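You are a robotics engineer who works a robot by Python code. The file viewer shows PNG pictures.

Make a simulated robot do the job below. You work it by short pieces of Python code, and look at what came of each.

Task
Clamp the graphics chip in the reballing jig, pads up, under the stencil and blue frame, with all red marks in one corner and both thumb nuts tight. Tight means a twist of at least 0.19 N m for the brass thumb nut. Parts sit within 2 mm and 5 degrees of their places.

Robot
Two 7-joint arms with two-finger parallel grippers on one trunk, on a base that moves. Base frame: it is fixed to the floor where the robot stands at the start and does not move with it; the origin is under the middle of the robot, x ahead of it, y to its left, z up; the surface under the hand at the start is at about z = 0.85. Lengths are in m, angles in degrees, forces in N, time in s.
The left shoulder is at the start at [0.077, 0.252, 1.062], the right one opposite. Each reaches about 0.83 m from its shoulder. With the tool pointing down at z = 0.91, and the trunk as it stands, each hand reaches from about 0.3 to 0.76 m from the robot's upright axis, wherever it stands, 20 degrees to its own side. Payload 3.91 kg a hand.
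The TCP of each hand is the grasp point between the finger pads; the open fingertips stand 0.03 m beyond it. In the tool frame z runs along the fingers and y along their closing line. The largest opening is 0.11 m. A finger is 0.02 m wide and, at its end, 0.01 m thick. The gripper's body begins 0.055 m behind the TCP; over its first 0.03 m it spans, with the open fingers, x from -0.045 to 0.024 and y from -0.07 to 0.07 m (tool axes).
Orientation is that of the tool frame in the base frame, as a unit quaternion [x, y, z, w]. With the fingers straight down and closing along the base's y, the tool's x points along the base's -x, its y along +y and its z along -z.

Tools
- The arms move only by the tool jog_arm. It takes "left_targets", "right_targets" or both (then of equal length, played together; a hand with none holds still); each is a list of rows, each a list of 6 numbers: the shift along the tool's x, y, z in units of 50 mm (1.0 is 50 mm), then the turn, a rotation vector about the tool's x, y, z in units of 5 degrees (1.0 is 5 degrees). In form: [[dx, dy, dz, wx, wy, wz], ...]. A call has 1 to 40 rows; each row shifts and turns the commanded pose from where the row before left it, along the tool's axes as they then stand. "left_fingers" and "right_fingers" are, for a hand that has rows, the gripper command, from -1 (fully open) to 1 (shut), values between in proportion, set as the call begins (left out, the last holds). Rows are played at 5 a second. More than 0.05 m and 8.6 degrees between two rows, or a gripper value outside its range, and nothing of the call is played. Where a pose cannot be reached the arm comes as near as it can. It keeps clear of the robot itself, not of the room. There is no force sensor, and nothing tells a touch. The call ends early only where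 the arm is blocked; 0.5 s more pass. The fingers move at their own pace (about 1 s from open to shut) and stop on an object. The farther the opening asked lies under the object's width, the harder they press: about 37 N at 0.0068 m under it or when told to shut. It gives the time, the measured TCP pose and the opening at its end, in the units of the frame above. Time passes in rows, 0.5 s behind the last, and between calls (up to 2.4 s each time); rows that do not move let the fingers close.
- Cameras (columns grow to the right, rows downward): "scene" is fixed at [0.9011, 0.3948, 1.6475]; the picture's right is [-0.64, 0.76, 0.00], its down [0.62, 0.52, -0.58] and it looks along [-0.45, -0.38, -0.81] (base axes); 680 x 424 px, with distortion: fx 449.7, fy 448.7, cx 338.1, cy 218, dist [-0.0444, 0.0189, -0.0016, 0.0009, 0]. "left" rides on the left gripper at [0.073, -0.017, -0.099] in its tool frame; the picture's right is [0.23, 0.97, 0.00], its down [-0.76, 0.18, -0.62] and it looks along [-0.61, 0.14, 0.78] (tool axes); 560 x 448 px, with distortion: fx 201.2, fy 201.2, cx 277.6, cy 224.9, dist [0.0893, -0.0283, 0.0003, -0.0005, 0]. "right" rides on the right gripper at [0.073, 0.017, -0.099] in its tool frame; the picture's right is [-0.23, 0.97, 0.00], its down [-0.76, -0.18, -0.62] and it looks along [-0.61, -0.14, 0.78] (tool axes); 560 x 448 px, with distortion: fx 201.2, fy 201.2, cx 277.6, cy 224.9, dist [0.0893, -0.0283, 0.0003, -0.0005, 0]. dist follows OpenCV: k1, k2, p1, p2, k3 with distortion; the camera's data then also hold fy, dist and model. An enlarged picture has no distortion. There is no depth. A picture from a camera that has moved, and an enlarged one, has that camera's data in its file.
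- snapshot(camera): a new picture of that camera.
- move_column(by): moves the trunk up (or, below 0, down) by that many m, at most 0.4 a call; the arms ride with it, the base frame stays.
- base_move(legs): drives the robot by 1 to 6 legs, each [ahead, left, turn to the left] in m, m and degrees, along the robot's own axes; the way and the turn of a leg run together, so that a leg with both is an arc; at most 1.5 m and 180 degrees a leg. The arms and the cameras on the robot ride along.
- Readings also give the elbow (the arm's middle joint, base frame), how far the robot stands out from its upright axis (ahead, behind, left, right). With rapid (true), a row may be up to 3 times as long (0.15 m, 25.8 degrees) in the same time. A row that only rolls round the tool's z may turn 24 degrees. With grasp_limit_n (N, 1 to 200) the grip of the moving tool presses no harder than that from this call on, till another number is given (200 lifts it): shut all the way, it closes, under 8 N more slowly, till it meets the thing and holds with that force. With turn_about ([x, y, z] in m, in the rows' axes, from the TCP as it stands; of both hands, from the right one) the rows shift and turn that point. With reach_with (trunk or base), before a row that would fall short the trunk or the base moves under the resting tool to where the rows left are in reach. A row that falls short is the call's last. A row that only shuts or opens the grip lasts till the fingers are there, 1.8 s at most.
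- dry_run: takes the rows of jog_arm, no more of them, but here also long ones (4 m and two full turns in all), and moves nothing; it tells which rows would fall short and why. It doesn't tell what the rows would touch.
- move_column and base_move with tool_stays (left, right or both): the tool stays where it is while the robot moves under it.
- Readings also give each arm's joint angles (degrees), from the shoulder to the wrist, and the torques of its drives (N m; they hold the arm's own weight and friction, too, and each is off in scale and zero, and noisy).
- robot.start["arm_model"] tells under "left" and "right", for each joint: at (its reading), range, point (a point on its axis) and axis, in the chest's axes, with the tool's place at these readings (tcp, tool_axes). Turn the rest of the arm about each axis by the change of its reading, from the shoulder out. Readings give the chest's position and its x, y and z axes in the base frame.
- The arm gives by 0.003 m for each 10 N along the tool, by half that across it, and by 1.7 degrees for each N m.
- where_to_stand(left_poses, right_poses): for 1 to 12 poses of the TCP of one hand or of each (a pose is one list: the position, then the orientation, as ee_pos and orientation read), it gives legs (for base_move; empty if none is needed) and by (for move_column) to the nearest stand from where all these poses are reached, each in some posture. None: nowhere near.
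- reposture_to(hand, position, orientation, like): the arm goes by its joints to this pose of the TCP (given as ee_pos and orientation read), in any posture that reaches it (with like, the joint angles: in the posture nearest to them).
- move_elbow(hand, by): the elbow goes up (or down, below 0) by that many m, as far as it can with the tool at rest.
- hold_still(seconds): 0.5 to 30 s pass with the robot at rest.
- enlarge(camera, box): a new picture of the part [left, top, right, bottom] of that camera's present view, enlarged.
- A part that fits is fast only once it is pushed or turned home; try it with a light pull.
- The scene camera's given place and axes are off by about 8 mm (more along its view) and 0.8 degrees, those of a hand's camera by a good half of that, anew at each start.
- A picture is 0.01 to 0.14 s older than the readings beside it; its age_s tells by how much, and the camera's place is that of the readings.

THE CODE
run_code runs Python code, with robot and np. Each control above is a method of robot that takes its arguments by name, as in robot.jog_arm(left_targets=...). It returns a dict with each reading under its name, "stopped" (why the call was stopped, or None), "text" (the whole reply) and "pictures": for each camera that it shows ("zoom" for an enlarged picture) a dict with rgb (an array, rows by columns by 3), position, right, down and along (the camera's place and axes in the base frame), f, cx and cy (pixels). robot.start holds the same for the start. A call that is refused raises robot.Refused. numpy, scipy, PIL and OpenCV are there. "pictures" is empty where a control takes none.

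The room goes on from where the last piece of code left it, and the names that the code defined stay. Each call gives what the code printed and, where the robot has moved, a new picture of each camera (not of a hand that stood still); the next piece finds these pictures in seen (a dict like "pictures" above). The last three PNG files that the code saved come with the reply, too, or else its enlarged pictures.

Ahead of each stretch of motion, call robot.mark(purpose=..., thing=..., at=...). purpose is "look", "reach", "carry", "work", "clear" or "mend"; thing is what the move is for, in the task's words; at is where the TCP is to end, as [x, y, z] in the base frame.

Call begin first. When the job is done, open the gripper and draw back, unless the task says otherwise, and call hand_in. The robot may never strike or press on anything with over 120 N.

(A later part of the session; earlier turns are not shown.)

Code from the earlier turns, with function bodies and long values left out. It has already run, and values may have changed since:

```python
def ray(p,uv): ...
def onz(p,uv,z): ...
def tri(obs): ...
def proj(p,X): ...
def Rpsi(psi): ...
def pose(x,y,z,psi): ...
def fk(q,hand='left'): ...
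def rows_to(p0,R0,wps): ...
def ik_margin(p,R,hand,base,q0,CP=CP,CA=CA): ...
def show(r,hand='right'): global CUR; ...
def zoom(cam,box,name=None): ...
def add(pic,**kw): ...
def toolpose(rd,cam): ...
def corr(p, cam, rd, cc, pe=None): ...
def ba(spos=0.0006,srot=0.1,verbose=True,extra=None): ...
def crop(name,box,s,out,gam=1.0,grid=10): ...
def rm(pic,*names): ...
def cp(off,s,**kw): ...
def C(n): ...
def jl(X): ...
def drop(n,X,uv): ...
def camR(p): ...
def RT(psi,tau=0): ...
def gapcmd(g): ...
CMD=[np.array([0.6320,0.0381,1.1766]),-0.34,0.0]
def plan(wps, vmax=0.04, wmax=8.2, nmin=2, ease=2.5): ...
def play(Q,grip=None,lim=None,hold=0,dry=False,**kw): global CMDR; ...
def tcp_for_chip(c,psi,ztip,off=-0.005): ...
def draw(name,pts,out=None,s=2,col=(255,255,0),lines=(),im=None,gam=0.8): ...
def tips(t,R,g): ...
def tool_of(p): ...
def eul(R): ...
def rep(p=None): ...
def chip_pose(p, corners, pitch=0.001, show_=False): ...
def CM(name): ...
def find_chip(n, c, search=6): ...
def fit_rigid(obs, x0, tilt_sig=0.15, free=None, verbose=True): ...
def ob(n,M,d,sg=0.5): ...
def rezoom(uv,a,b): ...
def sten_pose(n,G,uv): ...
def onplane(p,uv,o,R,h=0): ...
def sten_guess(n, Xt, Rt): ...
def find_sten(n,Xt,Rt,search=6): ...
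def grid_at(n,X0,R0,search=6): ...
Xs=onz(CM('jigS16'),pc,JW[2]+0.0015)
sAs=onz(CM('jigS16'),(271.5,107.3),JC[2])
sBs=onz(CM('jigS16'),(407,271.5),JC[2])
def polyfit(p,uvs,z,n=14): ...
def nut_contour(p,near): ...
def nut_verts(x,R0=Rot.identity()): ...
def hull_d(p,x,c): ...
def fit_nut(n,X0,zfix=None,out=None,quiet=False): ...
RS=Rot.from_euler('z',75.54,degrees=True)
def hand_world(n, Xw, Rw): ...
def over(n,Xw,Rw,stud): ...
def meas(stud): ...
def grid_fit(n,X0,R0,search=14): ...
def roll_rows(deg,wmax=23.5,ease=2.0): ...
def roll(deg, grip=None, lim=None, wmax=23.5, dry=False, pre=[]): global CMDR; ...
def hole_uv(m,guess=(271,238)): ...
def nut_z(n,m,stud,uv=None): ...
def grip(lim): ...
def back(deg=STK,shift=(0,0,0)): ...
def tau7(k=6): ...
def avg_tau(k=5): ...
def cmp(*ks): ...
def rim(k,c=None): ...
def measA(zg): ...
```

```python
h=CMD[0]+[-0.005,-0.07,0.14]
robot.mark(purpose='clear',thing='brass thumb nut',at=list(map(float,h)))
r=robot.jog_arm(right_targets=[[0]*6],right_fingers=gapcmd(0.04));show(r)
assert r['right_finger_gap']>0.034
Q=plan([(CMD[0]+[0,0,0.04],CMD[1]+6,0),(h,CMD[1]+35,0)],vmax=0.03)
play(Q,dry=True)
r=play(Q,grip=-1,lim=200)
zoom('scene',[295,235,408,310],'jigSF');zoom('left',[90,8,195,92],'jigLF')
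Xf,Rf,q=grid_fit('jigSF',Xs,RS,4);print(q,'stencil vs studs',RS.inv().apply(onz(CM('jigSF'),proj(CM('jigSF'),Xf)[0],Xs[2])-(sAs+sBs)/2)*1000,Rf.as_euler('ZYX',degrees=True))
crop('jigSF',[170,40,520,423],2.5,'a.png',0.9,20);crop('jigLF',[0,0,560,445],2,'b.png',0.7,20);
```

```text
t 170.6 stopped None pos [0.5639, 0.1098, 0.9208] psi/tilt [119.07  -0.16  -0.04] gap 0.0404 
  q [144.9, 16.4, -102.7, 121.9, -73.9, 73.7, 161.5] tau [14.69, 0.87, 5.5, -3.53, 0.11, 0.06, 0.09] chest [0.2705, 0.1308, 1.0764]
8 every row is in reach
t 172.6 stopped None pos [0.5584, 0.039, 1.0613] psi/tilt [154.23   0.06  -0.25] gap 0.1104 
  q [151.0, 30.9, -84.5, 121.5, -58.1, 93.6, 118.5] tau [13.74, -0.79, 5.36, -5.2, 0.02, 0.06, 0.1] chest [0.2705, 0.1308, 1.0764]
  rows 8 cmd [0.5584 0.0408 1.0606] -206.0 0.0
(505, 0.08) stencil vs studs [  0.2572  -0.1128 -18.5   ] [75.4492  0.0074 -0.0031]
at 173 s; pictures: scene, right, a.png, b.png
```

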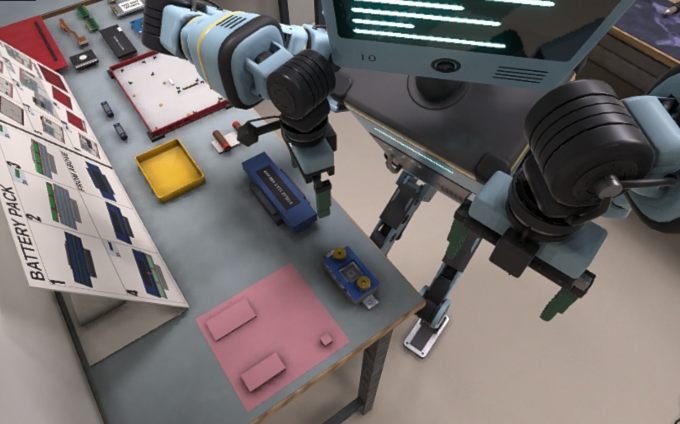

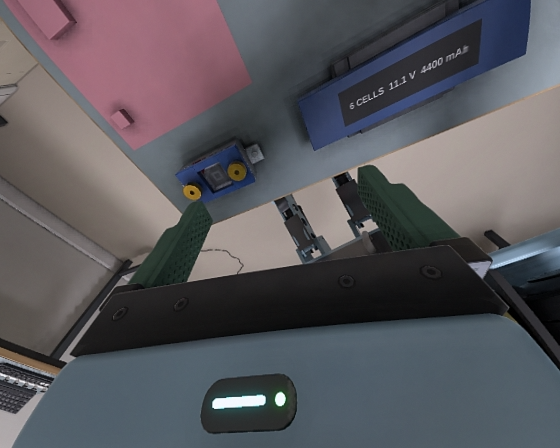

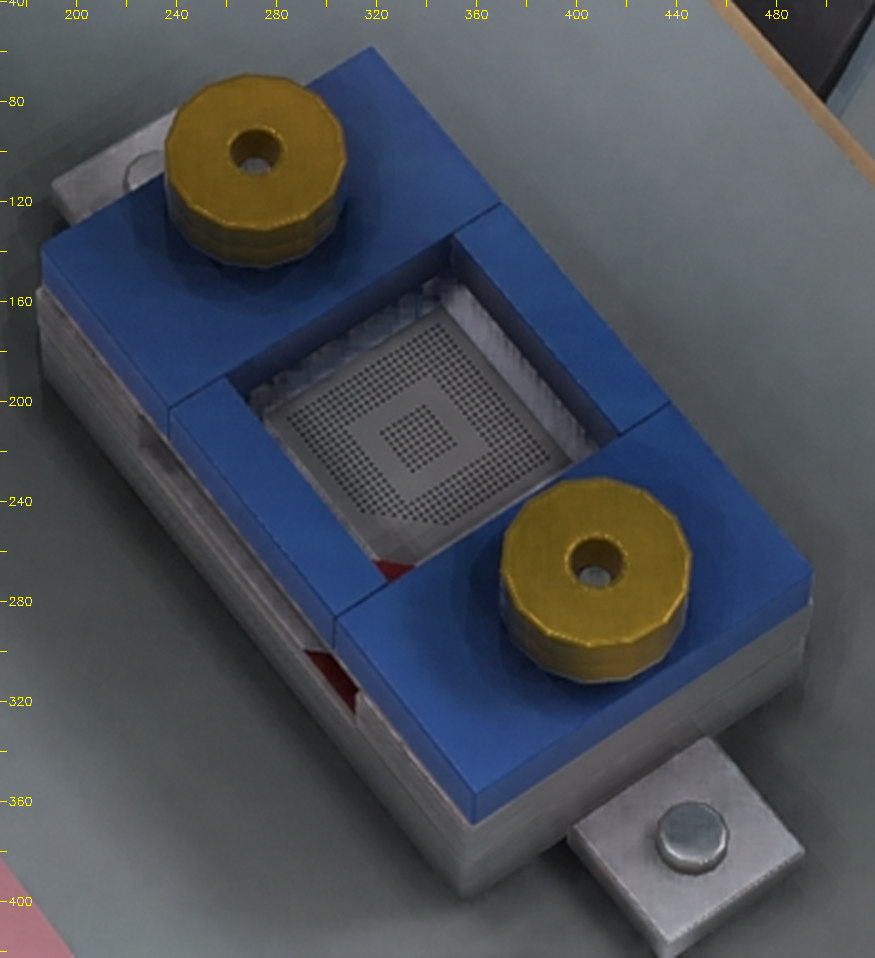

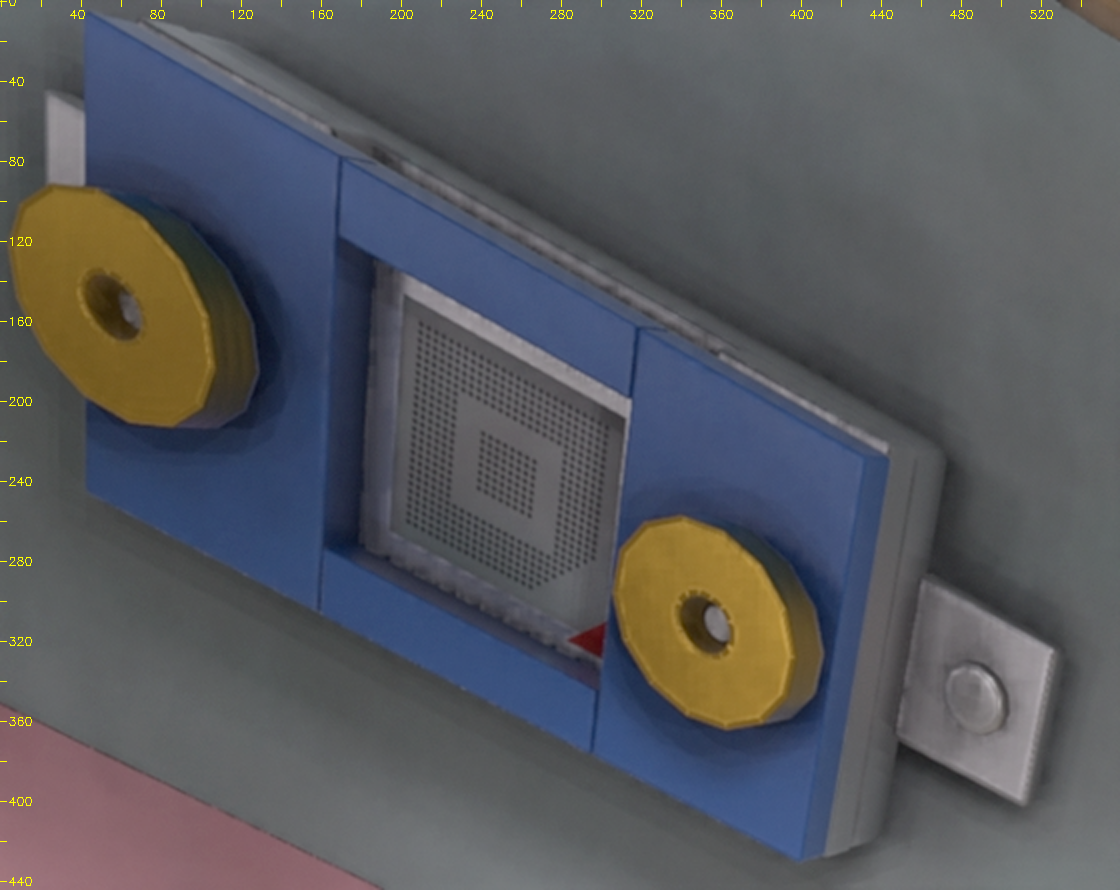

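Request:
hand_in()

```text
Handed in.
```

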